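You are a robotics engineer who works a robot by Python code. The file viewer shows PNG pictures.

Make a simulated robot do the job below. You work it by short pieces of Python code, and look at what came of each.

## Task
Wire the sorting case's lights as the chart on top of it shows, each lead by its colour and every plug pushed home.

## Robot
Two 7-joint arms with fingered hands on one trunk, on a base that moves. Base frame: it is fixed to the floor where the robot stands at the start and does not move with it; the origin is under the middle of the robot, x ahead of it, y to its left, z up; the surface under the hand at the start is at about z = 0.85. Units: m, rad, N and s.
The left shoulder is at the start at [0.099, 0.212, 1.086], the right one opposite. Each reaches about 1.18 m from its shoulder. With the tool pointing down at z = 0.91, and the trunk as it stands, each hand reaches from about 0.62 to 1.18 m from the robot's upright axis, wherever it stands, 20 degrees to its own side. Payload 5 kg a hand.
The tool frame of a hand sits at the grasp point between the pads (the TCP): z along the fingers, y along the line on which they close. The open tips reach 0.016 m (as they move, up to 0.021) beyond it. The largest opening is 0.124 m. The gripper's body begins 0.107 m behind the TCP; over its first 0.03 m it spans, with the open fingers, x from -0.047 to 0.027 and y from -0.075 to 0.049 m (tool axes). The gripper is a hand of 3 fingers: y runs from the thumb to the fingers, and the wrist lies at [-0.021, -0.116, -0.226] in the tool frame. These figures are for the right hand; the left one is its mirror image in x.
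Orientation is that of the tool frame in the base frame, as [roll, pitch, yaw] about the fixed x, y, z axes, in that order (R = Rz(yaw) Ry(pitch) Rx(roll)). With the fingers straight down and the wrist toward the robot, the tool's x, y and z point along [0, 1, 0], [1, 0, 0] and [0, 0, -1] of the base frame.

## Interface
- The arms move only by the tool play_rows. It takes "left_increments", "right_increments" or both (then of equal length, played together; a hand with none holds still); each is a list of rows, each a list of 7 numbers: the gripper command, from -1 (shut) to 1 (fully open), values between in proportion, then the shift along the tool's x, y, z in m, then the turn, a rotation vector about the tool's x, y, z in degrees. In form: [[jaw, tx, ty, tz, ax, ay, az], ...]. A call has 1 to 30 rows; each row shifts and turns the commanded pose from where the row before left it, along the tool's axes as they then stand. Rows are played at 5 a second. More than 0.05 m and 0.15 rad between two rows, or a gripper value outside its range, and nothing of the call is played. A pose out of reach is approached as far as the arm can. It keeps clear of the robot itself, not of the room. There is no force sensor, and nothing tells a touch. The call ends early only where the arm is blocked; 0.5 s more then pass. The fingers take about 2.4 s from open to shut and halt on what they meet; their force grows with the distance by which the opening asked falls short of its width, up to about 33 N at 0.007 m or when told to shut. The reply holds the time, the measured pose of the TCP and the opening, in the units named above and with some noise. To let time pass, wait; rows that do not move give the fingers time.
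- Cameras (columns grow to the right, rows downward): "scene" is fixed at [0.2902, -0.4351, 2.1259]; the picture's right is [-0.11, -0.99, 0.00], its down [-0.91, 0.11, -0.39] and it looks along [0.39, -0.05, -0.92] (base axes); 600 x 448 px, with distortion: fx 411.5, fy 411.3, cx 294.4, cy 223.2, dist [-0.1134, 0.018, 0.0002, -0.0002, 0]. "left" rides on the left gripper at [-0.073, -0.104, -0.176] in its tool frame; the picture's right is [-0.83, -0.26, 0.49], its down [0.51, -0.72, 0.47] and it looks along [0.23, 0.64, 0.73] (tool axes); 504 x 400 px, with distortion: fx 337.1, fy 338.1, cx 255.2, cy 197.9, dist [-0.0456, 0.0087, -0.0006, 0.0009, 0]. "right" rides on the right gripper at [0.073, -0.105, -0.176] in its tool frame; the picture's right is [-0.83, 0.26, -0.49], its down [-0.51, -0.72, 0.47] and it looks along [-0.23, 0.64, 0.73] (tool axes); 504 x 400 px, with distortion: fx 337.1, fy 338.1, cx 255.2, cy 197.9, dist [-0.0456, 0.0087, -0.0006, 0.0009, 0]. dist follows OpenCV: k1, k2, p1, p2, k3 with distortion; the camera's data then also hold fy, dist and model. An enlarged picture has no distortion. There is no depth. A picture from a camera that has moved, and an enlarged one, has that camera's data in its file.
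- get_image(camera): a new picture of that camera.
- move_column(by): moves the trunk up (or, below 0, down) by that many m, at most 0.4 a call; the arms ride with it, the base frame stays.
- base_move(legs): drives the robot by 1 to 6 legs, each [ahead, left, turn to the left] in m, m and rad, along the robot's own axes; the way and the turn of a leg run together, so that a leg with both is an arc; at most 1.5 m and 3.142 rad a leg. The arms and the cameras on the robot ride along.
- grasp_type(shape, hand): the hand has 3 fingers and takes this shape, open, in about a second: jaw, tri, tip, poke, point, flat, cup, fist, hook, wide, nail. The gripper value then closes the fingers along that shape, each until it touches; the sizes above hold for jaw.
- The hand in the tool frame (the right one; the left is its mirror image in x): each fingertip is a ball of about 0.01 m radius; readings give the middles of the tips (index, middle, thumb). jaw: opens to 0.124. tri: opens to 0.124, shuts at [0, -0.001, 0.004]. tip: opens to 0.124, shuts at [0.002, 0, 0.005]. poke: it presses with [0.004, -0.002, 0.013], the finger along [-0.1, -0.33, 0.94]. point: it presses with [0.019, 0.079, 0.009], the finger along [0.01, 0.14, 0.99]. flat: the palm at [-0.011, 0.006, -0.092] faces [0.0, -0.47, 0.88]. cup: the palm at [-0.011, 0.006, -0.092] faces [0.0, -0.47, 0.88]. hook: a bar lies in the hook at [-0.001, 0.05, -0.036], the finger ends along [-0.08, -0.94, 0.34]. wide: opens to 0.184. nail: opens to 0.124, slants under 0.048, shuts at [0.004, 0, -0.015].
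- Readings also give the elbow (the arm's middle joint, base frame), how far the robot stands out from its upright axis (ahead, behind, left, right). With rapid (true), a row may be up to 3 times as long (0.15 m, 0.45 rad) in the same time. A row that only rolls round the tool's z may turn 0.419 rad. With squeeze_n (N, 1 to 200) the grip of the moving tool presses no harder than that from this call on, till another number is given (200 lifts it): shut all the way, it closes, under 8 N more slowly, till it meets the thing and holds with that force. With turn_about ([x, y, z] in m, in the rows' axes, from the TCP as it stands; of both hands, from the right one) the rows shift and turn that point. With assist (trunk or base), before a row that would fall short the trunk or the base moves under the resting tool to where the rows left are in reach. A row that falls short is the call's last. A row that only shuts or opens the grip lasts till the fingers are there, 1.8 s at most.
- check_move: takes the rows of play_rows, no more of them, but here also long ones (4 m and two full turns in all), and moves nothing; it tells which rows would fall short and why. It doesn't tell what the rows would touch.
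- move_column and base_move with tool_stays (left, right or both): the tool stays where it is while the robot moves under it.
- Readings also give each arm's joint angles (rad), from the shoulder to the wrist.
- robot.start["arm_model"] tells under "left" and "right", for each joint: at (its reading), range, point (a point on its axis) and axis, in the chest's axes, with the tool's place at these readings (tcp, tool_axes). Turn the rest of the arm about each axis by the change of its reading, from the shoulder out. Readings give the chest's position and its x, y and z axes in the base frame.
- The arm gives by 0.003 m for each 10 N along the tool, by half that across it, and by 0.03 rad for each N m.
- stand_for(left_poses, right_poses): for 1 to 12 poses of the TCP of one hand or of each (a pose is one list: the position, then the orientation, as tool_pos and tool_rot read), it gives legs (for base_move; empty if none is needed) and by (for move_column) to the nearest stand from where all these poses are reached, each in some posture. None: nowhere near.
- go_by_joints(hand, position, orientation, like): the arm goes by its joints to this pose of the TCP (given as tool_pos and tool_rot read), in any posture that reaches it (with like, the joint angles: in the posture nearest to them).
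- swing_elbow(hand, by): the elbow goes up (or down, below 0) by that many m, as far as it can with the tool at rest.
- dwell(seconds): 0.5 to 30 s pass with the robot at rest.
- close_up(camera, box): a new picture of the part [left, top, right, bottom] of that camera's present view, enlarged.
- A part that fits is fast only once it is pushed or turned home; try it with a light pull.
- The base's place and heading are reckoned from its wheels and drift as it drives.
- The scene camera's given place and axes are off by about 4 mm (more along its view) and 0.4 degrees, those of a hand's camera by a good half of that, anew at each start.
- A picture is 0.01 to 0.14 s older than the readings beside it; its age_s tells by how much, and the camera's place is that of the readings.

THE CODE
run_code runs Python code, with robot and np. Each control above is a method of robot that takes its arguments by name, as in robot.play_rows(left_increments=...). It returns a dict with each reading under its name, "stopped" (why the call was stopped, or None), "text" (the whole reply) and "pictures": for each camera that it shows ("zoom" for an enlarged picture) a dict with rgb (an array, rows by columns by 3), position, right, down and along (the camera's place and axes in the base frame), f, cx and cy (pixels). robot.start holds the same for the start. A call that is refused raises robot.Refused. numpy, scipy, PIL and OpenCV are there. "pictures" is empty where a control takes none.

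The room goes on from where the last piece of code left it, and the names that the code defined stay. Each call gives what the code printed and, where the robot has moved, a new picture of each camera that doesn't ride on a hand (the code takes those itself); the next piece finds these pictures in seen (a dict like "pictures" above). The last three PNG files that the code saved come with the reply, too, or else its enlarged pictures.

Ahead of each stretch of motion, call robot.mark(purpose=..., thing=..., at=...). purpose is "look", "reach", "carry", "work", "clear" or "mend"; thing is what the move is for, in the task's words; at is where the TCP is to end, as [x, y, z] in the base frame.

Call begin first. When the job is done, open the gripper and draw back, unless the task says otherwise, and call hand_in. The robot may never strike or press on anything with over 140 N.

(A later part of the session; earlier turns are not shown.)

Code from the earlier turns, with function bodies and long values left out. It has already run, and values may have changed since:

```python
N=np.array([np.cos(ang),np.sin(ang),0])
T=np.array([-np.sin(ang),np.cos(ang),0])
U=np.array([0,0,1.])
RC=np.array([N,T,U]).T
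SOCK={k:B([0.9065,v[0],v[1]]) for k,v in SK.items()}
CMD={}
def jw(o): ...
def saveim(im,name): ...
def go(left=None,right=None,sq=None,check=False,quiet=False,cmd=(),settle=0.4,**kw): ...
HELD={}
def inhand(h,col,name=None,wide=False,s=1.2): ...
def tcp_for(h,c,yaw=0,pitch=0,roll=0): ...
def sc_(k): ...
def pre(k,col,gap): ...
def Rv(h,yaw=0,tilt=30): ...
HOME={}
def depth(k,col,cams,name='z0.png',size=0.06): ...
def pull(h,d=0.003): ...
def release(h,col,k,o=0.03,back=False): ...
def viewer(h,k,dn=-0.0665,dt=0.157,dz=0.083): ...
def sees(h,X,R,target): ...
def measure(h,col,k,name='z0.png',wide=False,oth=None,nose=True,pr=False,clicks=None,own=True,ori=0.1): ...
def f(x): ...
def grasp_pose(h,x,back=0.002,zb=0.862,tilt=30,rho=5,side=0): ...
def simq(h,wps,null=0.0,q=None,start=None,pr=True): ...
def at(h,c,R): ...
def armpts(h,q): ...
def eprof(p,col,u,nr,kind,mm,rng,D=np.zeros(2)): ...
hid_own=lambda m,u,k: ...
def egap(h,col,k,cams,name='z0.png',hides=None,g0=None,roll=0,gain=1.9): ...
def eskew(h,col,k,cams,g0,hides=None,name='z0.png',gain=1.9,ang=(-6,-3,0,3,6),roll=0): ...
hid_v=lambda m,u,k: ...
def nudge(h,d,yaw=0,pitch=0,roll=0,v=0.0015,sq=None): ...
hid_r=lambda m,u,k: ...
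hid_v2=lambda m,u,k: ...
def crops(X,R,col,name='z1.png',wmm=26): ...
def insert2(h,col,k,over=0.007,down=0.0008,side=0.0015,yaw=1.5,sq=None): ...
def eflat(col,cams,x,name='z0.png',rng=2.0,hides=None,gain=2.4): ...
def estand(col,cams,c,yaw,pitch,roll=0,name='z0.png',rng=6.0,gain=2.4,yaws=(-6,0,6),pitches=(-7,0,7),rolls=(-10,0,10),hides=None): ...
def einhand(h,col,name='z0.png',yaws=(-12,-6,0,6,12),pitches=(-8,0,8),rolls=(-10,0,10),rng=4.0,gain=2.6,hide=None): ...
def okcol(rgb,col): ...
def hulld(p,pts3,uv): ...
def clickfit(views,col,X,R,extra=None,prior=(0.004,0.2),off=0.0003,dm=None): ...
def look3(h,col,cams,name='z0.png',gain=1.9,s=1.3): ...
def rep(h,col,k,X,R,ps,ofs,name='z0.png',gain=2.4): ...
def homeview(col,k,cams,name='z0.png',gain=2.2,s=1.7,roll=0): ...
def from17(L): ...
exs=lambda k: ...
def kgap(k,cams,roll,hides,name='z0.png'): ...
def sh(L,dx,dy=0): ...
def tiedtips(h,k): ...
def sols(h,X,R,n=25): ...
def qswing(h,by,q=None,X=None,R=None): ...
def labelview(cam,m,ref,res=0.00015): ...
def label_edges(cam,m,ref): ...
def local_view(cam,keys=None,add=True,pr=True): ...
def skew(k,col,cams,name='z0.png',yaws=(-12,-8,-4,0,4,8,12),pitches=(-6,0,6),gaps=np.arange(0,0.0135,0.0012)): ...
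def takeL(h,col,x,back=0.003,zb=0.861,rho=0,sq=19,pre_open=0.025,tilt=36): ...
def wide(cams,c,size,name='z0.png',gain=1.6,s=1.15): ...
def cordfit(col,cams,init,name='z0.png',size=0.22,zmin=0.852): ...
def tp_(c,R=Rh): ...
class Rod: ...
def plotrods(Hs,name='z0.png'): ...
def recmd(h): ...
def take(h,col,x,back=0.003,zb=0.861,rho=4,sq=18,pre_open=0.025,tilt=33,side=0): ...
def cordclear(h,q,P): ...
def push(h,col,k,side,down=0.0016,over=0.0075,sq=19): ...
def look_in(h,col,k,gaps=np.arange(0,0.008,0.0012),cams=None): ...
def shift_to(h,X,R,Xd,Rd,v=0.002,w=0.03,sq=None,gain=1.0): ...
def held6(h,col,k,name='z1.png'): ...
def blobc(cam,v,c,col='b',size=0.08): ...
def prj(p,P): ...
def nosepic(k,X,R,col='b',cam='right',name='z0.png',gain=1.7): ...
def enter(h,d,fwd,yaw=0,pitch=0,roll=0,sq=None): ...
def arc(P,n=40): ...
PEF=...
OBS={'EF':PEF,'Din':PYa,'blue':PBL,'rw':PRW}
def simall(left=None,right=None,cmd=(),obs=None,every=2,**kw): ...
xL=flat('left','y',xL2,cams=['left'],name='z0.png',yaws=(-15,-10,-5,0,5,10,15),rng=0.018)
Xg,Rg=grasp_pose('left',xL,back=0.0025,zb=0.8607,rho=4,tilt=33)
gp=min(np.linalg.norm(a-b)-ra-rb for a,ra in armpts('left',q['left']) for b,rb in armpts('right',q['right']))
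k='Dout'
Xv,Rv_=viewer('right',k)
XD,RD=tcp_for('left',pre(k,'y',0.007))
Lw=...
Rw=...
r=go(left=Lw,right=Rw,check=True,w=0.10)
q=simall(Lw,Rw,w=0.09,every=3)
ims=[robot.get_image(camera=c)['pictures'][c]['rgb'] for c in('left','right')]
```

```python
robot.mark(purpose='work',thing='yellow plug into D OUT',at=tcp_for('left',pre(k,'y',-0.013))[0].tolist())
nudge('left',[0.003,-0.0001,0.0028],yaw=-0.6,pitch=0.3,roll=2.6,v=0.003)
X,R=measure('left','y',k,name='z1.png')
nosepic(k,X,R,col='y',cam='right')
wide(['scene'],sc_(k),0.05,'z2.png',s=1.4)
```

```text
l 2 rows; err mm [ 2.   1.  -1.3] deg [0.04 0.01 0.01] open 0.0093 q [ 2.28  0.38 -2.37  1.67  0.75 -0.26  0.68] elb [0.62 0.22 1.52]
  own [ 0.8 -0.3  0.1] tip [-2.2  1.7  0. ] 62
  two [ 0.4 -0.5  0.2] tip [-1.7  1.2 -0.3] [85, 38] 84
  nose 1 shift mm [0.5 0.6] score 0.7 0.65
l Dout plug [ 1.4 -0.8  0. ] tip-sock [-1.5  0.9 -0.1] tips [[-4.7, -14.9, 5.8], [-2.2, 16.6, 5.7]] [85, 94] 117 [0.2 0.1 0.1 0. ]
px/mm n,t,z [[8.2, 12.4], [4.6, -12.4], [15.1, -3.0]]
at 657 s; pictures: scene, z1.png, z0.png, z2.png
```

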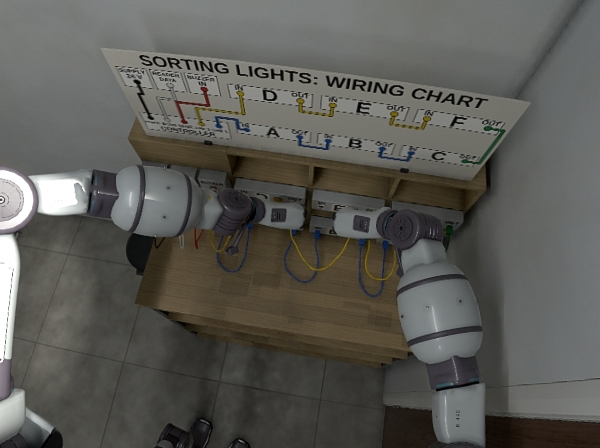

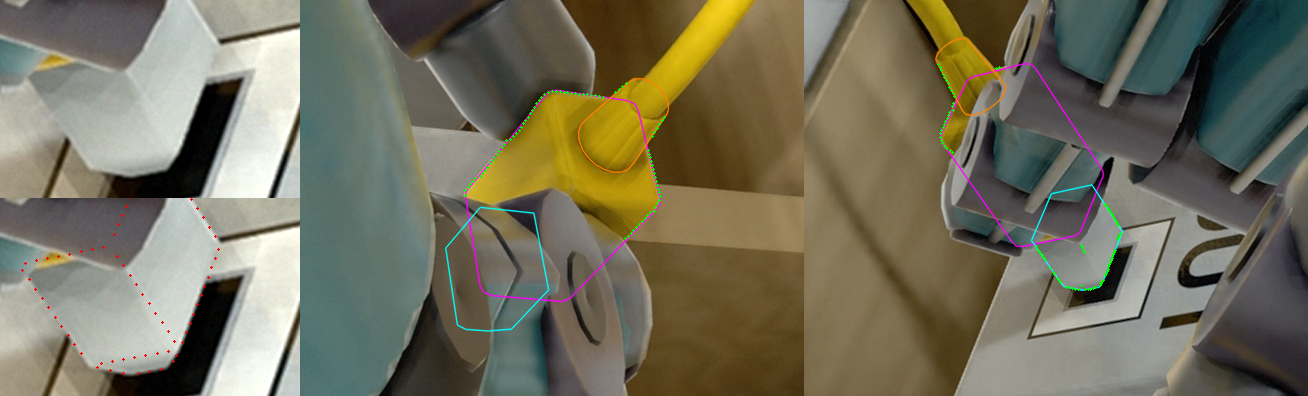

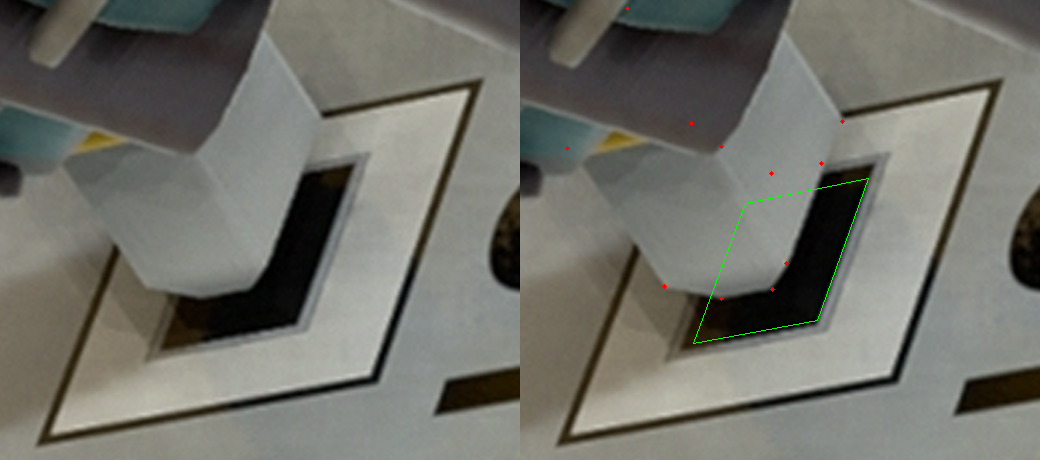

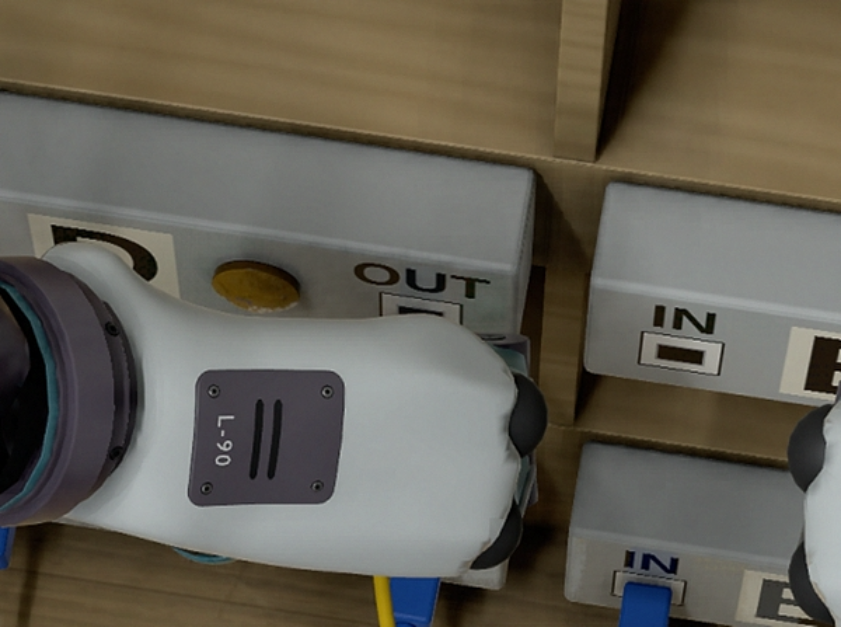

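```python
enter('left',[0.0003,-0.0006,-0.0001],0.0044,roll=-0.6)
X,R=held6('left','y',k)
nosepic(k,X,R,col='y',cam='right')
```

```text
l 3 rows; err mm [ 0.4  1.5 -2.5] deg [ 0.08  0.01 -0.16] open 0.0093 q [ 2.28  0.38 -2.37  1.66  0.74 -0.26  0.68] elb [0.62 0.22 1.51]
y plug [ 0.8826 -0.2546  1.0755] [-0.9 -1.2 -0.6] nose over table mm 221.6 {'n': [85, 43], 'inl': 91, 'off': array([ 0.1,  0.1,  0.1, -0.2])}
tip-sock [ 2.1 -0.   0. ] tips in plug [[-5.2, -14.6, 4.1], [-2.9, 16.8, 4.9]]
px/mm n,t,z [[8.2, 12.4], [4.6, -12.4], [15.2, -3.0]]
at 658 s; pictures: scene, z1.png, z0.png
```

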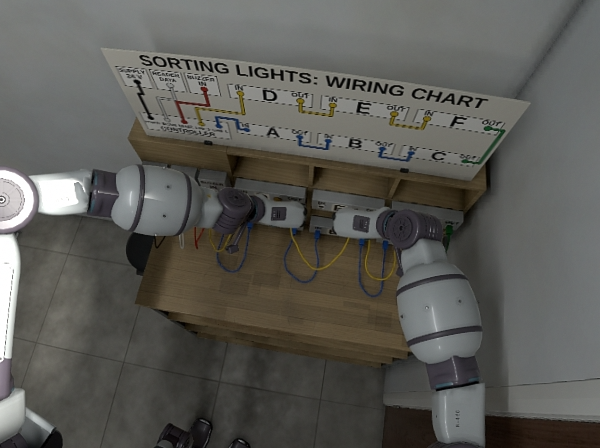

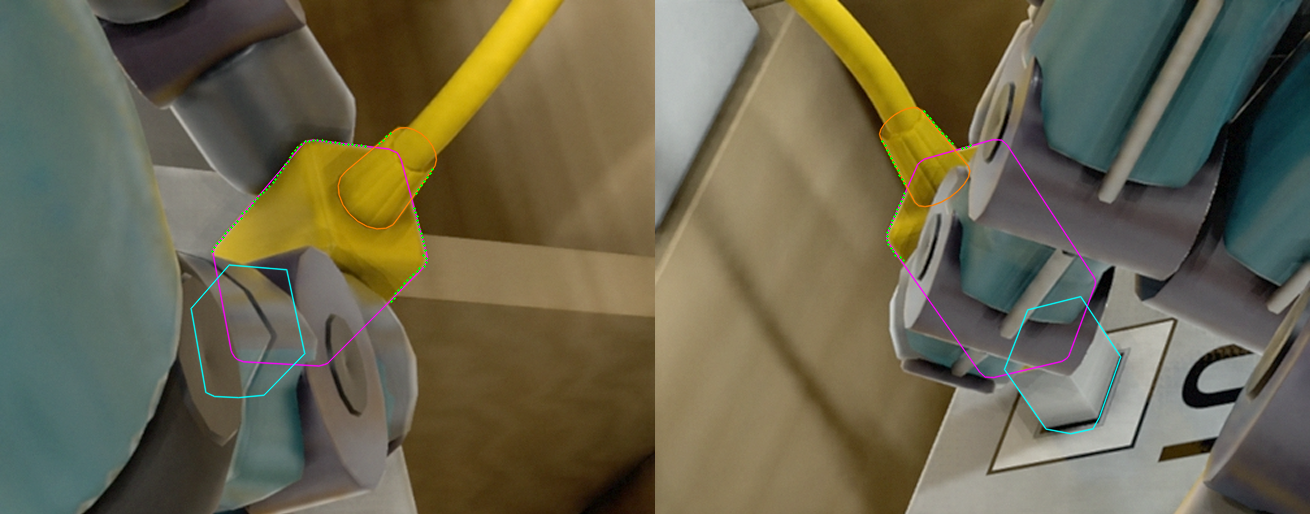

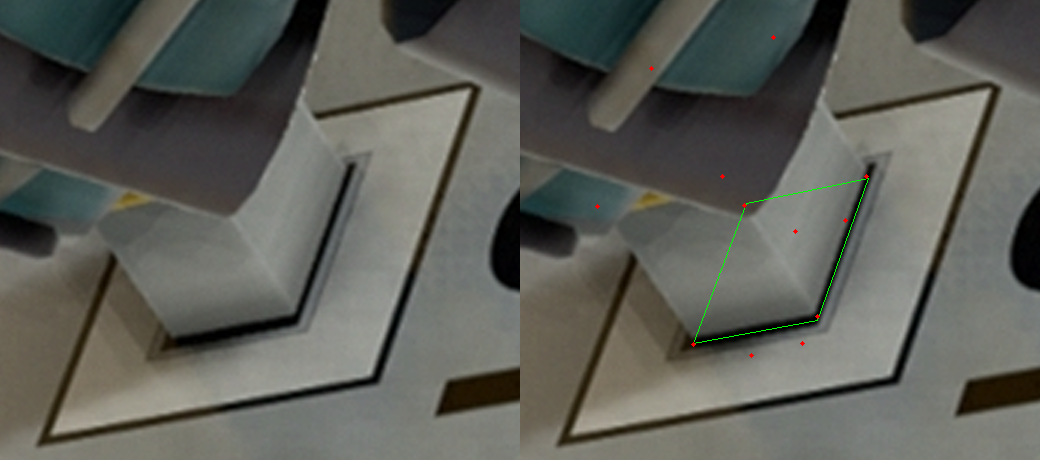

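```python
Xc,Rc=CMD['left']
go(left=[(Xc+RC@[0.006,-0.0002,-0.0001],Rc,None,0.003),(Xc+RC@[0.0178,0.0007,-0.0015],Rc,None,0.003)],cmd=('left',),ease=False,sq=19)
X,R=look_in('left','y',k,gaps=np.arange(0.0,0.0105,0.001))
```

```text
l 6 rows; err mm [-5.1 -0.9 -0.1] deg [ 0.09  0.14 -0.18] open 0.0119 q [ 2.28  0.36 -2.4   1.62  0.78 -0.21  0.67] elb [0.62 0.21 1.52]
[(np.float64(0.85), np.float64(0.0), 0, 0), (np.float64(0.79), np.float64(0.0), 0, 3), (np.float64(0.79), np.float64(1.0), 0, 0), (np.float64(0.72), np.float64(2.0), 0, 0)]
Dout front-sock [-0.33 -0.35  0.13] tip-sock [12.8 -0.5  0.1] [-1.8  0.2 -0.6] [77, 49] 95 [-0.  0. -0.  0.]
tips in plug [[-5.1, -14.6, 4.0], [-4.4, 15.4, 5.5]]
at 660 s; pictures: scene, z0.png
```

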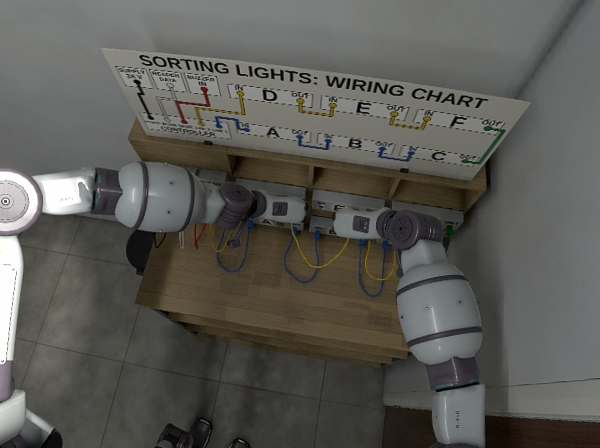

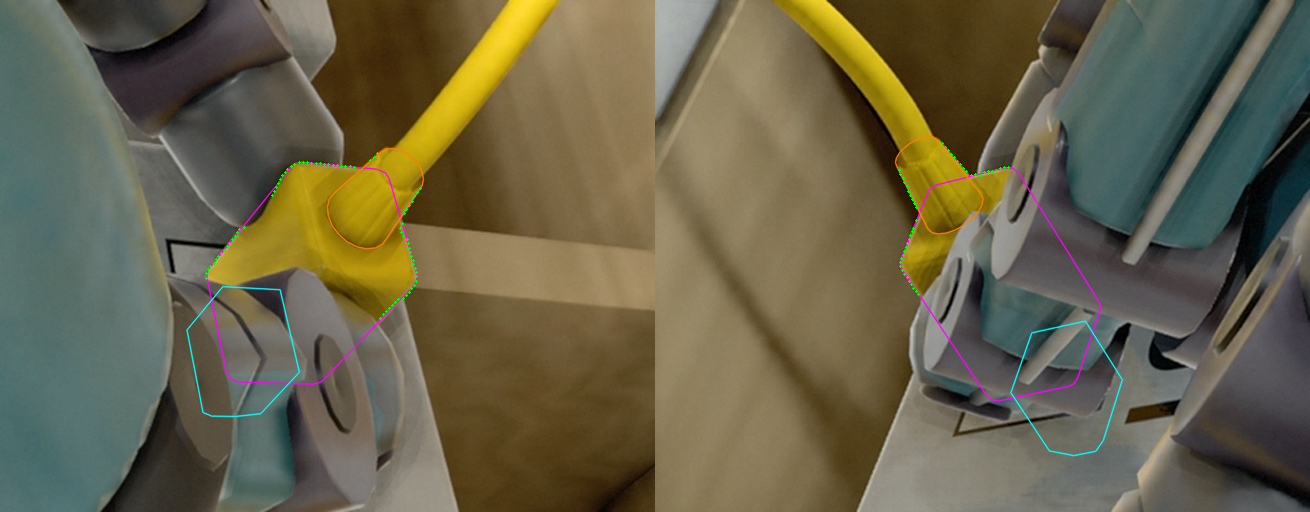

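```python
Xc,Rc=CMD['left']; HOME['left']=(Xc-0.0072*N+0.0011*U-0.0005*T,Rc)
pull('left',0.003)
g=depth(k,'y',['right','left'],name='z1.png')
X,R,p,im=inhand('right','y','z0.png')
k='Ein'; Xl,Rl=CMD['left']; Xr,Rr=CMD['right']; Xv,Rv_=viewer('left',k); XE,RE=tcp_for('right',pre(k,'y',0.007))
Lw=[(Xl+0.03*U-0.012*N+0.002*T,Rl,jw(0.03),0.015),(Xv+RC@[0.008,-0.02,-0.012],Rv_,None,0.03),(Xv,Rv_,None,0.02)]
Rw=[(Xr+RC@[0.002,0.002,-0.006],Rr,None,0.02),(XE+RC@[-0.012,-0.035,0.028],RE,None,0.025),(XE,RE,None,0.018)]
q=simall(Lw,Rw,every=1); print(sees('left',Xv,Rv_,SOCK[k]-0.005*N)); r=go(left=Lw,right=Rw,check=True)
```

```text
l 3 rows; err mm [ 3.7 -0.3 -1.6] deg [ 0.02 -0.08  0.05] open 0.0111 q [ 2.28  0.37 -2.38  1.64  0.76 -0.24  0.67] elb [0.62 0.21 1.51]
Dout gap mm 0.53 each [1.6, -0.4] [-0.3 -0.6 -2. ] [30, 76] 81 [-0.   0.1 -0.2 -0.2]
r plug [ 0.8453 -0.4167  1.1516] [-6.   2.1  2.9] tips in plug [[-3.4, 16.2, 4.6], [-3.0, -16.8, 4.4]] {'n': 72, 'med': 0.029, 'sd': array([0.19, 0.11, 0.14, 0.31, 0.24, 0.22])}
1/10: gap 0.055(8,9) wall 0.071 chord 0.185 l: cord 0.100Din m 0.19 q6 -0.23 r: cord 0.094EF m 0.61 q6 -0.96
2/10: gap 0.053(8,9) wall 0.071 chord 0.181 l: cord 0.104Din m 0.19 q6 -0.24 r: cord 0.094EF m 0.62 q6 -0.96
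3/10: gap 0.050(8,9) wall 0.071 chord 0.174 l: cord 0.111Din m 0.18 q6 -0.24 r: cord 0.092EF m 0.63 q6 -0.96
4/10: gap 0.049(9,9) wall 0.072 chord 0.168 l: cord 0.120Din m 0.17 q6 -0.24 r: cord 0.090EF m 0.64 q6 -0.95
5/10: gap 0.047(9,9) wall 0.072 chord 0.168 l: cord 0.121Din m 0.06 q6 -0.16 r: cord 0.090EF m 0.63 q6 -0.90
6/10: gap 0.032(9,8) wall 0.076 chord 0.176 l: cord 0.145Din m 0.00! q6 -0.06 r: cord 0.098EF m 0.64 q6 -0.83
7/10: gap 0.025(9,8) wall 0.082 chord 0.178 l: cord 0.179Din m 0.00! q6 -0.01 r: cord 0.095EF m 0.65 q6 -0.79
8/10: gap 0.035(11,8) wall 0.088 chord 0.179 l: cord 0.184Din m 0.00! q6 -0.01 r: cord 0.096EF m 0.67 q6 -0.77
9/10: gap 0.034(11,8) wall 0.091 chord 0.178 l: cord 0.187Din m 0.00! q6 -0.01 r: cord 0.098EF m 0.68 q6 -0.76
10/10: gap 0.033(11,8) wall 0.092 chord 0.177 l: cord 0.188Din m 0.00! q6 -0.00 r: cord 0.098EF m 0.69 q6 -0.76
clear 9 mm, px 254,185, dist 0.39, az -51, el 31
10 rows: every row is in reach
left fingertips at the last pose, as now bent (base frame): [[0.757, -0.403, 1.153], [0.738, -0.38, 1.227], [0.768, -0.375, 1.157]]
right fingertips at the last pose, as now bent (base frame): [[0.753, -0.533, 1.08], [0.72, -0.547, 1.15], [0.746, -0.564, 1.08]]
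at 660 s; pictures: scene, z1.png, z0.png
```

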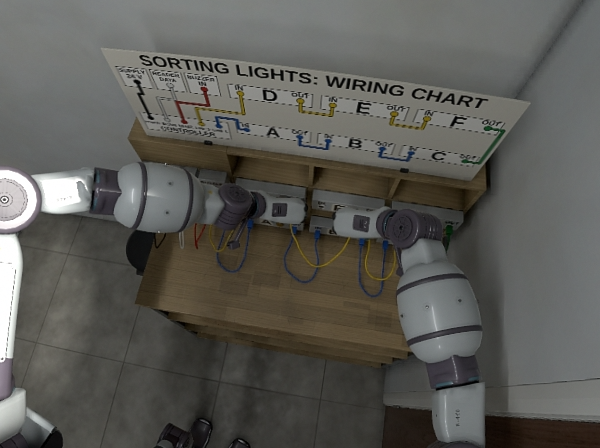

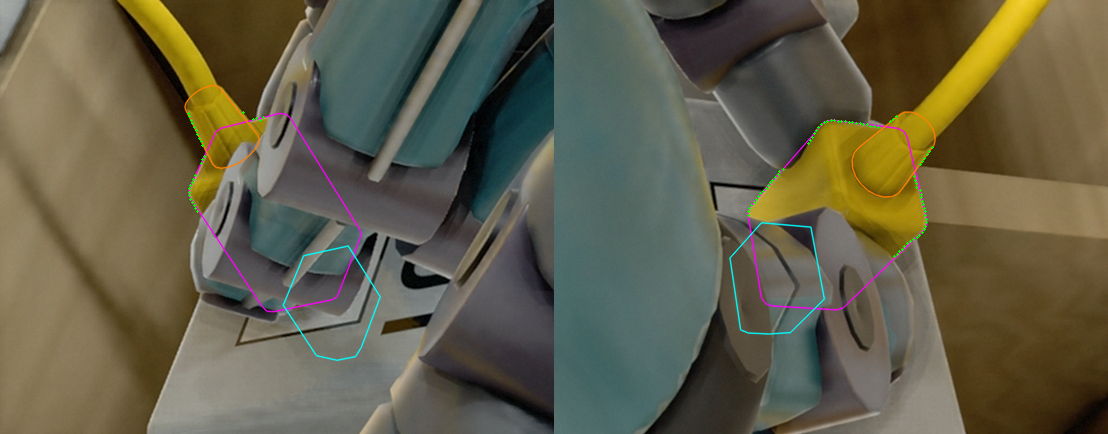

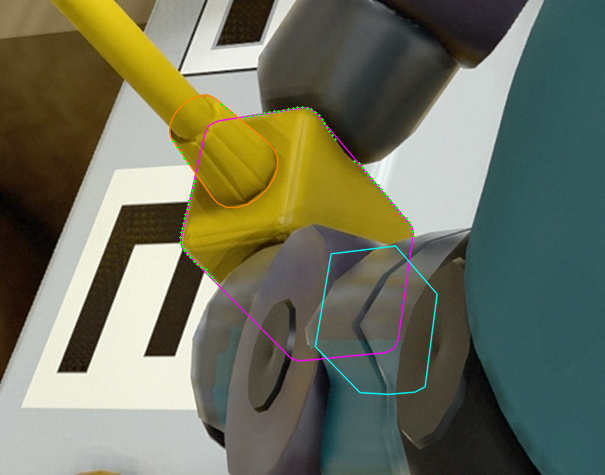

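```python
for c,yaw,tilt in [((0.84,-0.18,1.155),8,34),((0.835,-0.18,1.15),12,36)]:
    Xv,Rv_=at('left',c,Rv('left',yaw,tilt))
    Lw=[(Xl+0.03*U-0.012*N+0.002*T,Rl,jw(0.03),0.015),at('left',np.array(c)+[0.008,-0.022,-0.012],Rv('left',yaw-2,tilt))+(None,0.03),(Xv,Rv_,None,0.02)]
    q=simall(Lw,Rw,every=2); print(c,yaw,q['left'].round(2),sees('left',Xv,Rv_,SOCK[k]-0.005*N))
```

```text
2/10: gap 0.053(8,9) wall 0.071 chord 0.181 l: cord 0.104Din m 0.19 q6 -0.24 r: cord 0.094EF m 0.62 q6 -0.96
4/10: gap 0.049(8,9) wall 0.072 chord 0.168 l: cord 0.120Din m 0.18 q6 -0.25 r: cord 0.090EF m 0.64 q6 -0.95
6/10: gap 0.045(9,9) wall 0.076 chord 0.166 l: cord 0.109Din m 0.11 q6 -0.32 r: cord 0.098EF m 0.64 q6 -0.83
8/10: gap 0.046(9,8) wall 0.088 chord 0.169 l: cord 0.103Din m 0.11 q6 -0.36 r: cord 0.096EF m 0.67 q6 -0.77
10/10: gap 0.042(9,8) wall 0.092 chord 0.169 l: cord 0.102Din m 0.12 q6 -0.39 r: cord 0.098EF m 0.69 q6 -0.76
(0.84, -0.18, 1.155) 8 [ 2.51  0.45 -2.44  1.87  0.96 -0.39  0.59] clear 20 mm, px 266,170, dist 0.38, az -45, el 30
2/10: gap 0.053(8,9) wall 0.071 chord 0.181 l: cord 0.104Din m 0.19 q6 -0.23 r: cord 0.094EF m 0.62 q6 -0.96
4/10: gap 0.049(8,9) wall 0.072 chord 0.168 l: cord 0.120Din m 0.18 q6 -0.25 r: cord 0.090EF m 0.64 q6 -0.95
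6/10: gap 0.043(9,9) wall 0.076 chord 0.164 l: cord 0.107Din m 0.19 q6 -0.46 r: cord 0.098EF m 0.64 q6 -0.83
8/10: gap 0.043(9,8) wall 0.088 chord 0.167 l: cord 0.100Din m 0.20 q6 -0.53 r: cord 0.096EF m 0.67 q6 -0.77
10/10: gap 0.039(9,8) wall 0.092 chord 0.166 l: cord 0.099Din m 0.22 q6 -0.55 r: cord 0.098EF m 0.69 q6 -0.76
(0.835, -0.18, 1.15) 12 [ 2.45  0.49 -2.35  1.91  0.88 -0.55  0.64] clear 22 mm, px 266,162, dist 0.38, az -41, el 28
at 660 s; pictures: none, as the robot has not moved
```

```python
c,yaw,tilt=(0.84,-0.18,1.153),10,35
Xv,Rv_=at('left',c,Rv('left',yaw,tilt))
Lw=[(Xl+0.03*U-0.012*N+0.002*T,Rl,jw(0.03),0.015),at('left',np.array(c)+[0.008,-0.022,-0.012],Rv('left',yaw-2,tilt))+(None,0.03),(Xv,Rv_,None,0.02)]
release('left','y','Dout',o=0.03)
robot.mark(purpose='carry',thing='yellow plug to E IN',at=XE.tolist())
go(left=Lw,right=Rw,sq=15)
X,R=measure('right','y',k,wide=True)
depth('Dout','y',['left','scene'],name='z1.png')
```

```text
l 9 rows; err mm [ 2.2  1.5 -1. ] deg [-0.1   0.14 -0.04] open 0.0318 q [ 2.38  0.54 -2.27  1.87  0.97 -0.55  0.47] elb [0.59 0.29 1.54]
r 9 rows; err mm [ 0.8  0.5 -0.3] deg [ 0.12 -0.11 -0.02] open 0.0116 q [ 1.83  0.71 -1.71  1.4   2.28 -0.72 -1.64] elb [ 0.35 -0.6   1.34]
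  own [-0.1 -0.4  1.6] tip [-6.   1.1 -0.5] 67
  two [ 0.6 -1.2  1.1] tip [-4.4  2.1 -1.3] [81, 54] 104
  nose 1 shift mm [-0.5  0.4] score 0.62 0.45
r Ein plug [ 0.9 -2.   1.9] tip-sock [-4.5  2.7 -0.7] tips [[-4.3, 15.1, 5.9], [-5.1, -17.9, 6.2]] [66, 116] 117 [-0.1  0.2 -0.  -0. ]
Dout gap mm 0.65 each [0.0, 0.4] [ 0.2 -0.3 -1.9] [150, 43] 155 [-0.1  0.   0.2 -0.3]
at 665 s; pictures: scene, z0.png, z1.png
```

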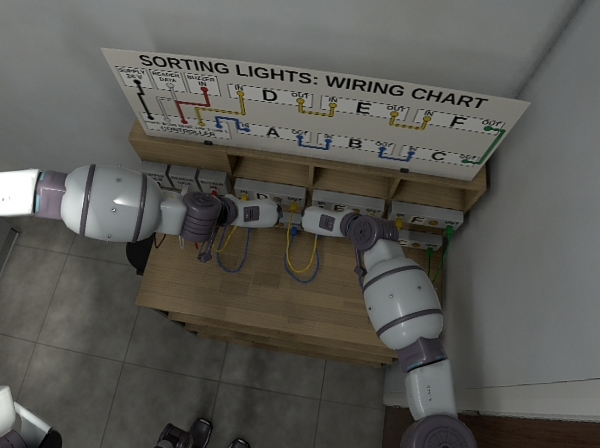

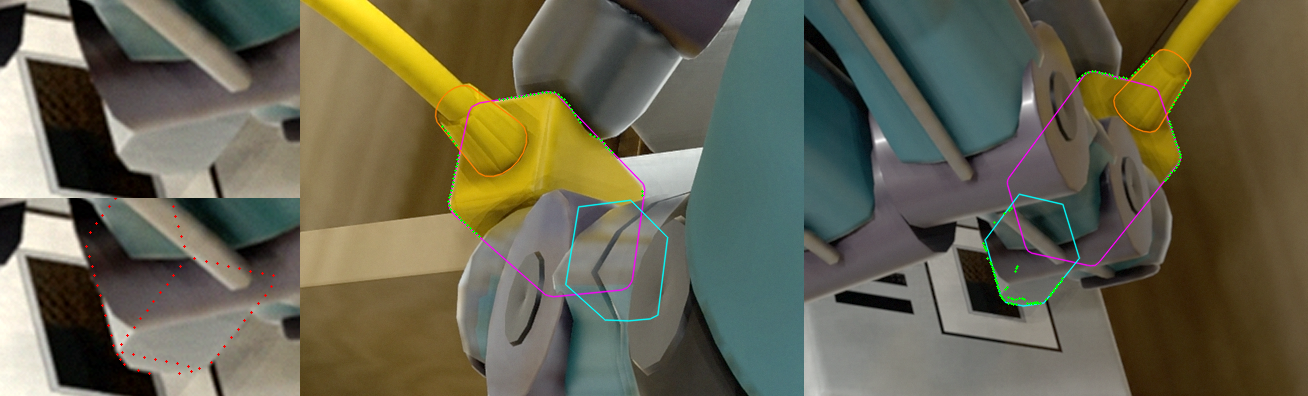

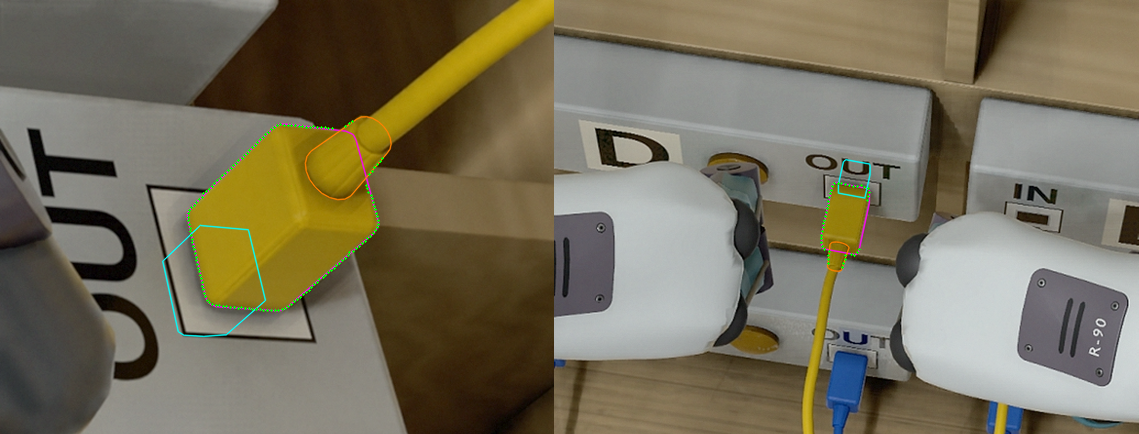

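```python
robot.mark(purpose='work',thing='yellow plug into E IN',at=tcp_for('right',pre(k,'y',-0.013))[0].tolist())
nudge('right',[0.0032,-0.0016,0.0013],yaw=-1.4,pitch=1.0,roll=-0.6,v=0.003)
X,R=measure('right','y',k,name='z1.png')
nosepic(k,X,R,col='y',cam='left')
wide(['scene'],sc_(k),0.05,'z2.png',s=1.4)
```

```text
r 2 rows; err mm [-0.5 -0.2 -0.1] deg [ 0.09  0.14 -0.36] open 0.0116 q [ 1.84  0.7  -1.73  1.39  2.26 -0.71 -1.59] elb [ 0.35 -0.6   1.34]
  own [-2.6  0.8 -0.4] tip [-3.5 -2.4  0.7] 65
  two [-0.3 -0.1 -0.8] tip [-1.4 -1.  -0.5] [86, 59] 102
  nose 1 shift mm [-0.4  0.4] score 0.51 0.37
r Ein plug [-0.1 -0.2 -0.5] tip-sock [-1.5 -0.7 -0.3] tips [[-5.9, 14.8, 6.2], [-6.3, -18.2, 6.1]] [85, 87] 107 [-0.   0.2  0.   0. ]
px/mm n,t,z [[-8.6, 11.5], [3.8, 14.5], [-16.1, -2.7]]
at 666 s; pictures: scene, z1.png, z0.png, z2.png
```

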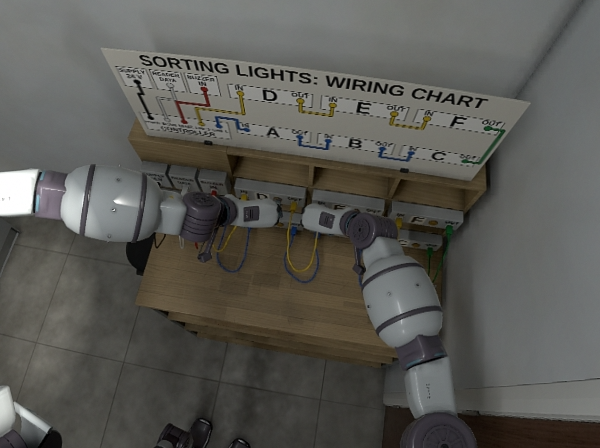

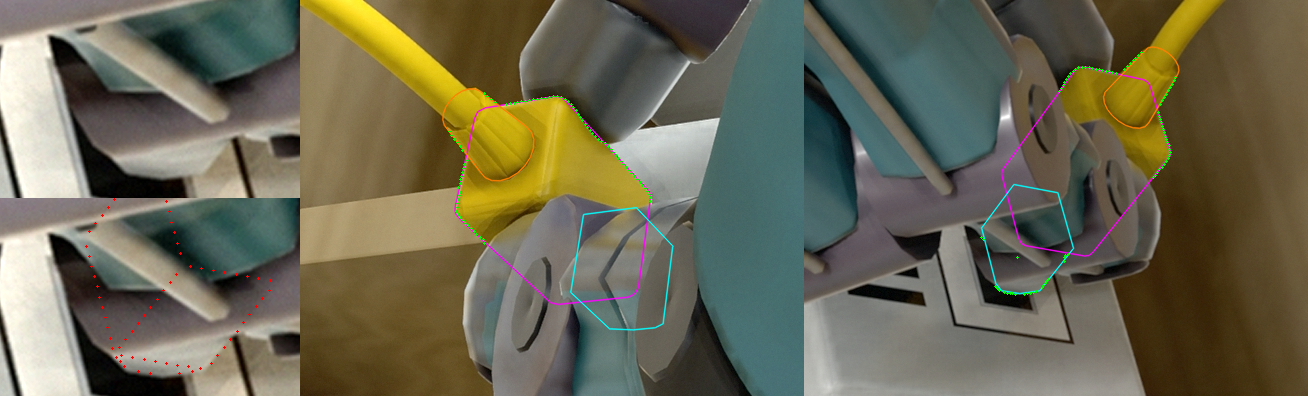

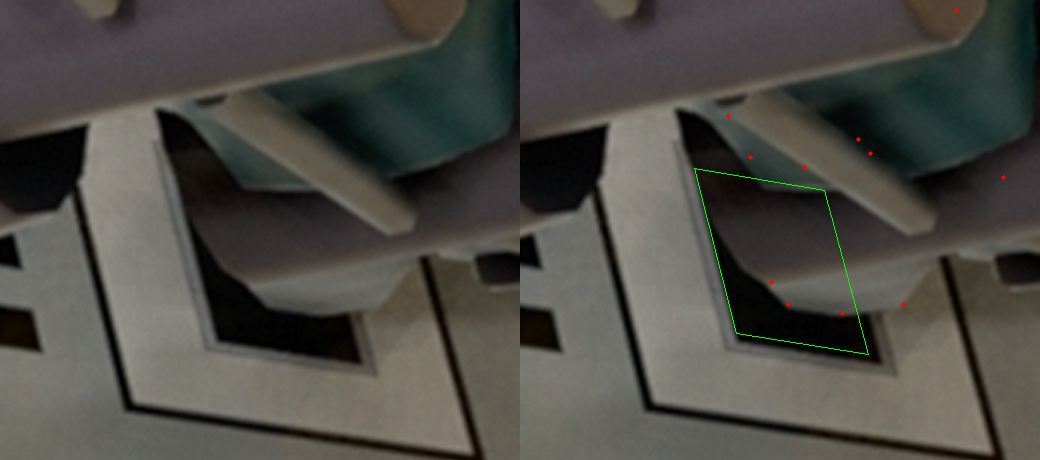

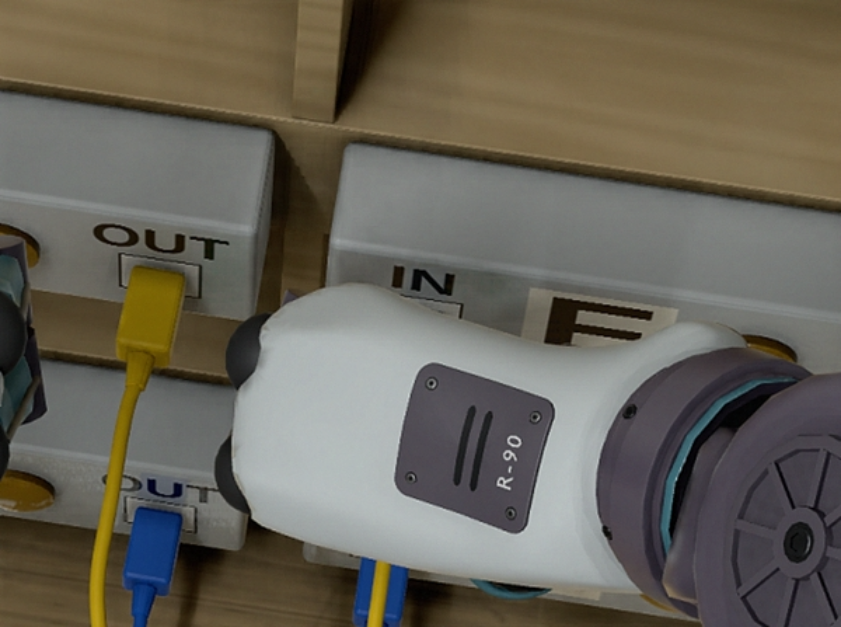

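```python
enter('right',[0.0003,0.0006,0.0002],0.0044,yaw=0.3)
X,R=held6('right','y',k)
nosepic(k,X,R,col='y',cam='left')
```

```text
r 3 rows; err mm [-1.1  0.7 -0.5] deg [ 0.11  0.15 -0.03] open 0.0114 q [ 1.84  0.69 -1.72  1.37  2.27 -0.73 -1.61] elb [ 0.35 -0.59  1.34]
y plug [ 0.8826 -0.3307  1.076 ] [-0.5  0.  -0.8] nose over table mm 221.8 {'n': [86, 62], 'inl': 115, 'off': array([-0.1,  0.3, -0. , -0.1])}
tip-sock [ 2.  -0.1 -0.1] tips in plug [[-5.6, 15.5, 5.7], [-5.4, -17.5, 5.5]]
px/mm n,t,z [[-8.6, 11.5], [3.8, 14.5], [-16.1, -2.6]]
at 667 s; pictures: scene, z1.png, z0.png
```

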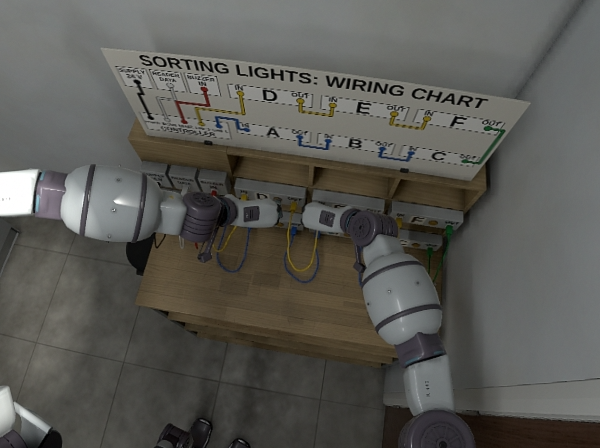

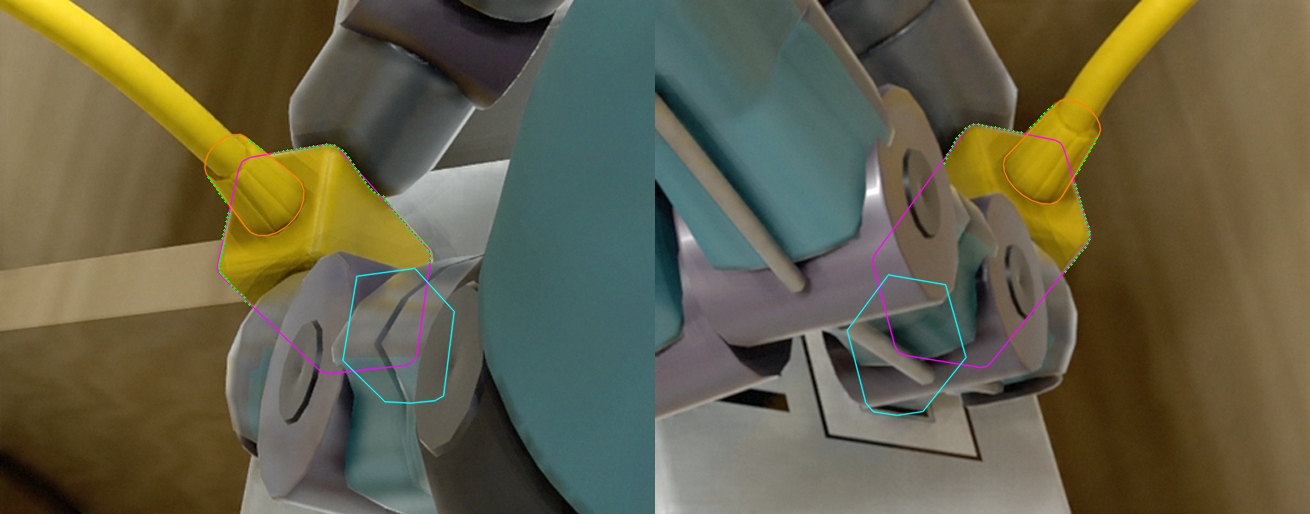

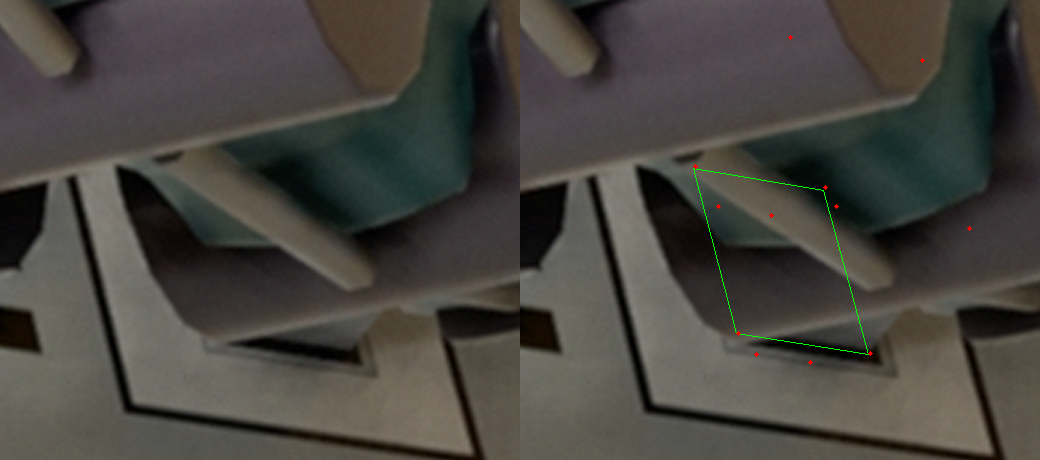

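```python
Xc,Rc=CMD['right']
go(right=[(Xc+RC@[0.006,0.0003,-0.0003],Rc,None,0.003),(Xc+RC@[0.0172,-0.0005,-0.0017],Rc,None,0.003)],cmd=('right',),ease=False,sq=19)
X,R=look_in('right','y',k,gaps=np.arange(0.0,0.0105,0.001))
```

```text
r 6 rows; err mm [-5.  -0.1  2. ] deg [ 0.17  0.23 -0.05] open 0.0111 q [ 1.84  0.66 -1.72  1.32  2.3  -0.74 -1.63] elb [ 0.37 -0.59  1.34]
[(np.float64(0.91), np.float64(0.0), 0, 0), (np.float64(0.9), np.float64(0.0), 0, 3), (np.float64(0.89), np.float64(1.0), 0, 3), (np.float64(0.88), np.float64(1.0), 0, 0)]
Ein front-sock [-0.21  0.27  0.03] tip-sock [12.9  0.3 -0. ] [1.9 0.2 0.2] [73, 63] 91 [0. 0. 0. 0.]
tips in plug [[-3.5, 12.9, 4.8], [-4.2, -16.7, 7.2]]
at 669 s; pictures: scene, z0.png
```

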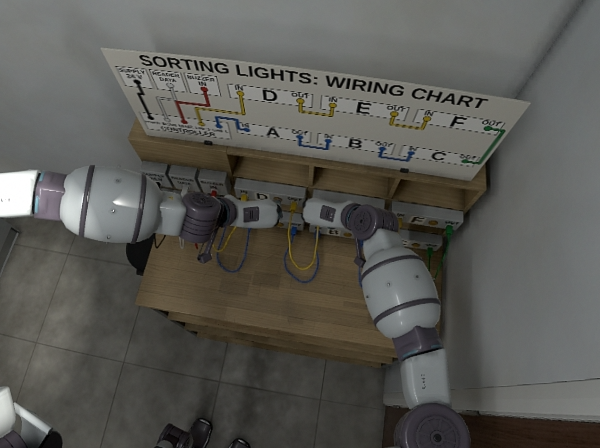

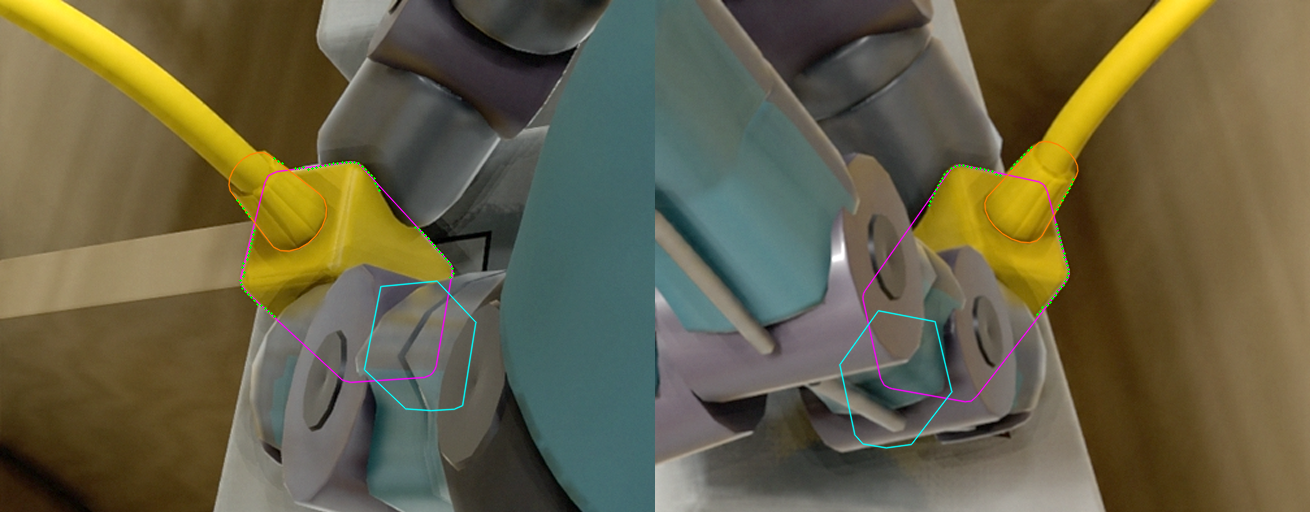

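```python
Xc,Rc=CMD['right']; HOME['right']=(Xc-0.0060*N+0.0012*U+0.0003*T,Rc)
pull('right',0.003)
g=depth(k,'y',['left','right'],name='z1.png')
OBS['DE']=PEF+[0,0.22,0]
Xr,Rr=CMD['right']
XR,RR=at('right',(0.715,-0.32,1.18),Rv('right',-8,34)); XL,RL=at('left',(0.66,-0.03,1.17),Rv('left',25,34))
Rw=[(Xr+0.032*U-0.012*N,Rr,jw(0.032),0.016),at('right',(0.80,-0.328,1.155),Rv('right',-3,33))+(jw(0.045),0.035),(XR,RR,jw(0.06),0.035)]
Lw=[at('left',(0.825,-0.165,1.157),Rv('left',11,35))+(None,0.02),at('left',(0.74,-0.09,1.168),Rv('left',18,35))+(jw(0.045),0.04),(XL,RL,jw(0.06),0.04)]
q=simall(Lw,Rw,every=2); simq('left',Lw,null=0.003); simq('right',Rw,null=0.003); r=go(left=Lw,right=Rw,check=True)
for k_ in('SUP','POW','READ','SCAN','BZR','BUZZ','Din','L2'): print(k_,sees('right',XR,RR,SOCK[k_]-0.005*N))
```

```text
r 2 rows; err mm [ 2.1 -0.  -0.8] deg [ 0.24  0.03 -0.19] open 0.0107 q [ 1.84  0.67 -1.72  1.34  2.28 -0.73 -1.62] elb [ 0.36 -0.59  1.34]
Ein gap mm 0.46 each [0.0, 0.8] [ 0.2 -1.1  0.8] [61, 76] 95 [ 0.1  0.3  0.1 -0.1]
2/11: gap 0.042(9,8) wall 0.104 chord 0.170 l: cord 0.099Din m 0.32 q6 -0.57 r: cord 0.003DE m 0.60 q6 -0.75
4/11: gap 0.051(9,8) wall 0.096 chord 0.175 l: cord 0.099Din m 0.35 q6 -0.62 r: cord 0.025DE m 0.63 q6 -0.76
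6/11: gap 0.087(9,8) wall 0.075 chord 0.211 l: cord 0.108Din m 0.38 q6 -0.77 r: cord 0.061DE m 0.73 q6 -0.74
8/11: gap 0.131(9,9) wall 0.049 chord 0.259 l: cord 0.150Din m 0.20 q6 -0.94 r: cord 0.109DE m 0.75 q6 -0.70
10/11: gap 0.156(8,8) wall 0.031 chord 0.285 l: cord 0.181rw m 0.07 q6 -1.08 r: cord 0.151DE m 0.57 q6 -0.67
11/11: gap 0.158(8,8) wall 0.029 chord 0.289 l: cord 0.185rw m 0.05 q6 -1.10 r: cord 0.156DE m 0.55 q6 -0.67
l [ 0.823 -0.166  1.161] err 0.0000 margin 0.37 q [ 2.36  0.61 -2.2   1.94  0.96 -0.64  0.44] elb [0.59 0.32 1.53] wrist [ 0.69 -0.07  1.36] cam [ 0.65 -0.09  1.26]
l [ 0.738 -0.091  1.172] err 0.0000 margin 0.28 q [ 2.37  0.79 -2.12  2.23  0.86 -0.91  0.59] elb [0.57 0.4  1.51] wrist [ 0.6  -0.02  1.37] cam [ 0.55 -0.04  1.27]
l [ 0.658 -0.032  1.174] err 0.0000 margin 0.05 q [ 2.36  0.92 -2.06  2.46  0.84 -1.14  0.71] elb [0.54 0.46 1.48] wrist [0.51 0.03 1.37] cam [ 0.47 -0.    1.28]
r [ 0.873 -0.329  1.118] err 0.0000 margin 0.65 q [ 1.85  0.7  -1.66  1.4   2.21 -0.77 -1.54] elb [ 0.35 -0.6   1.34] wrist [ 0.77 -0.46  1.31] cam [ 0.71 -0.43  1.22]
r [ 0.798 -0.327  1.159] err 0.0000 margin 0.83 q [ 1.95  0.84 -1.69  1.68  2.01 -0.76 -1.34] elb [ 0.29 -0.64  1.38] wrist [ 0.69 -0.44  1.36] cam [ 0.64 -0.42  1.27]
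r [ 0.713 -0.319  1.184] err 0.0000 margin 0.55 q [ 2.02  1.   -1.71  1.96  1.8  -0.71 -1.02] elb [ 0.22 -0.67  1.39] wrist [ 0.59 -0.42  1.38] cam [ 0.54 -0.4   1.29]
11 rows: every row is in reach
left fingertips at the last pose, as now bent (base frame): [[0.63, -0.231, 1.17], [0.601, -0.207, 1.229], [0.621, -0.181, 1.171]]
right fingertips at the last pose, as now bent (base frame): [[0.605, -0.486, 1.178], [0.571, -0.488, 1.25], [0.595, -0.514, 1.182]]
SUP clear 15 mm, px 299,86, dist 0.69, az 57, el 18
POW clear 45 mm, px 224,105, dist 0.78, az 57, el 30
READ clear 11 mm, px 293,117, dist 0.63, az 52, el 20
SCAN clear 45 mm, px 218,120, dist 0.74, az 55, el 32
BZR clear 4 mm, px 286,152, dist 0.56, az 46, el 22
BUZZ clear 46 mm, px 212,136, dist 0.71, az 52, el 34
Din clear -5 mm, px 277,196, dist 0.51, az 39, el 25
L2 clear 44 mm, px 205,154, dist 0.68, az 49, el 36
at 669 s; pictures: scene, z1.png
```

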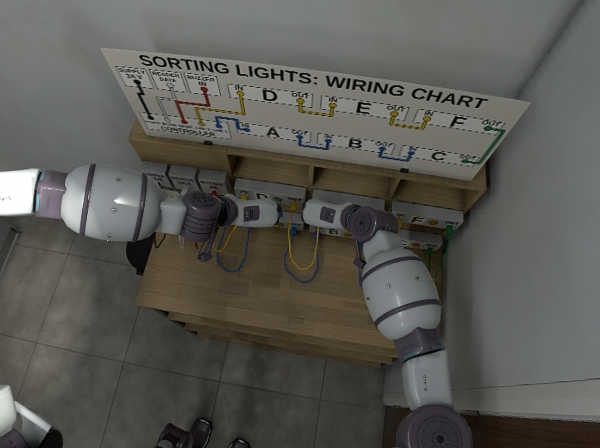

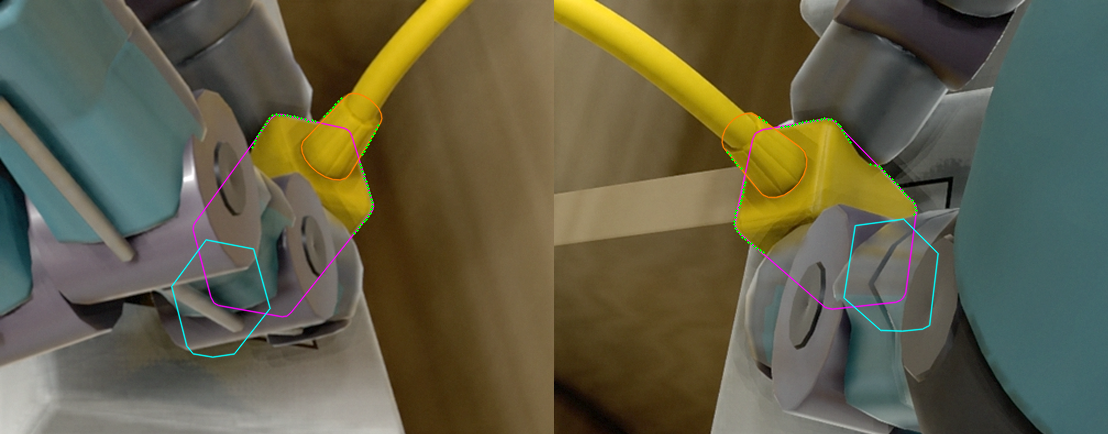

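```python
XR,RR=at('right',(0.725,-0.315,1.185),Rv('right',-9,35)); XL,RL=at('left',(0.69,-0.045,1.175),Rv('left',25,34))
Rw=[(Xr+0.032*U-0.012*N,Rr,jw(0.032),0.016),at('right',(0.80,-0.326,1.157),Rv('right',-3,33))+(jw(0.048),0.035),(XR,RR,jw(0.065),0.035)]
Lw=[at('left',(0.825,-0.165,1.157),Rv('left',11,35))+(None,0.02),at('left',(0.755,-0.10,1.168),Rv('left',18,35))+(jw(0.048),0.04),(XL,RL,jw(0.065),0.04)]
release('right','y','Ein',o=0.03)
robot.mark(purpose='clear',thing='both hands back from the wired case',at=XR.tolist())
go(left=Lw,right=Rw)
wide(['scene'],(0.88,0.03,0.99),0.30,'z0.png',s=2.0,gain=1.5)
wide(['scene'],(0.88,-0.48,0.99),0.42,'z1.png',s=2.0,gain=1.5)
wide(['right'],(0.88,0.04,0.98),0.30,'z2.png',s=2.0,gain=1.7)
```

```text
l 9 rows; err mm [-0.  -1.8  0.5] deg [0.06 0.14 0.04] open 0.062 q [ 2.51  0.83 -2.2   2.39  0.87 -1.02  0.77] elb [0.54 0.42 1.53]
r 9 rows; err mm [ 1.7  1.5 -2.3] deg [-0.23  0.22  0.13] open 0.0614 q [ 2.26  0.94 -1.99  1.96  1.9  -0.56 -1.03] elb [ 0.23 -0.65  1.45]
at 673 s; pictures: scene, z0.png, z1.png, z2.png
```

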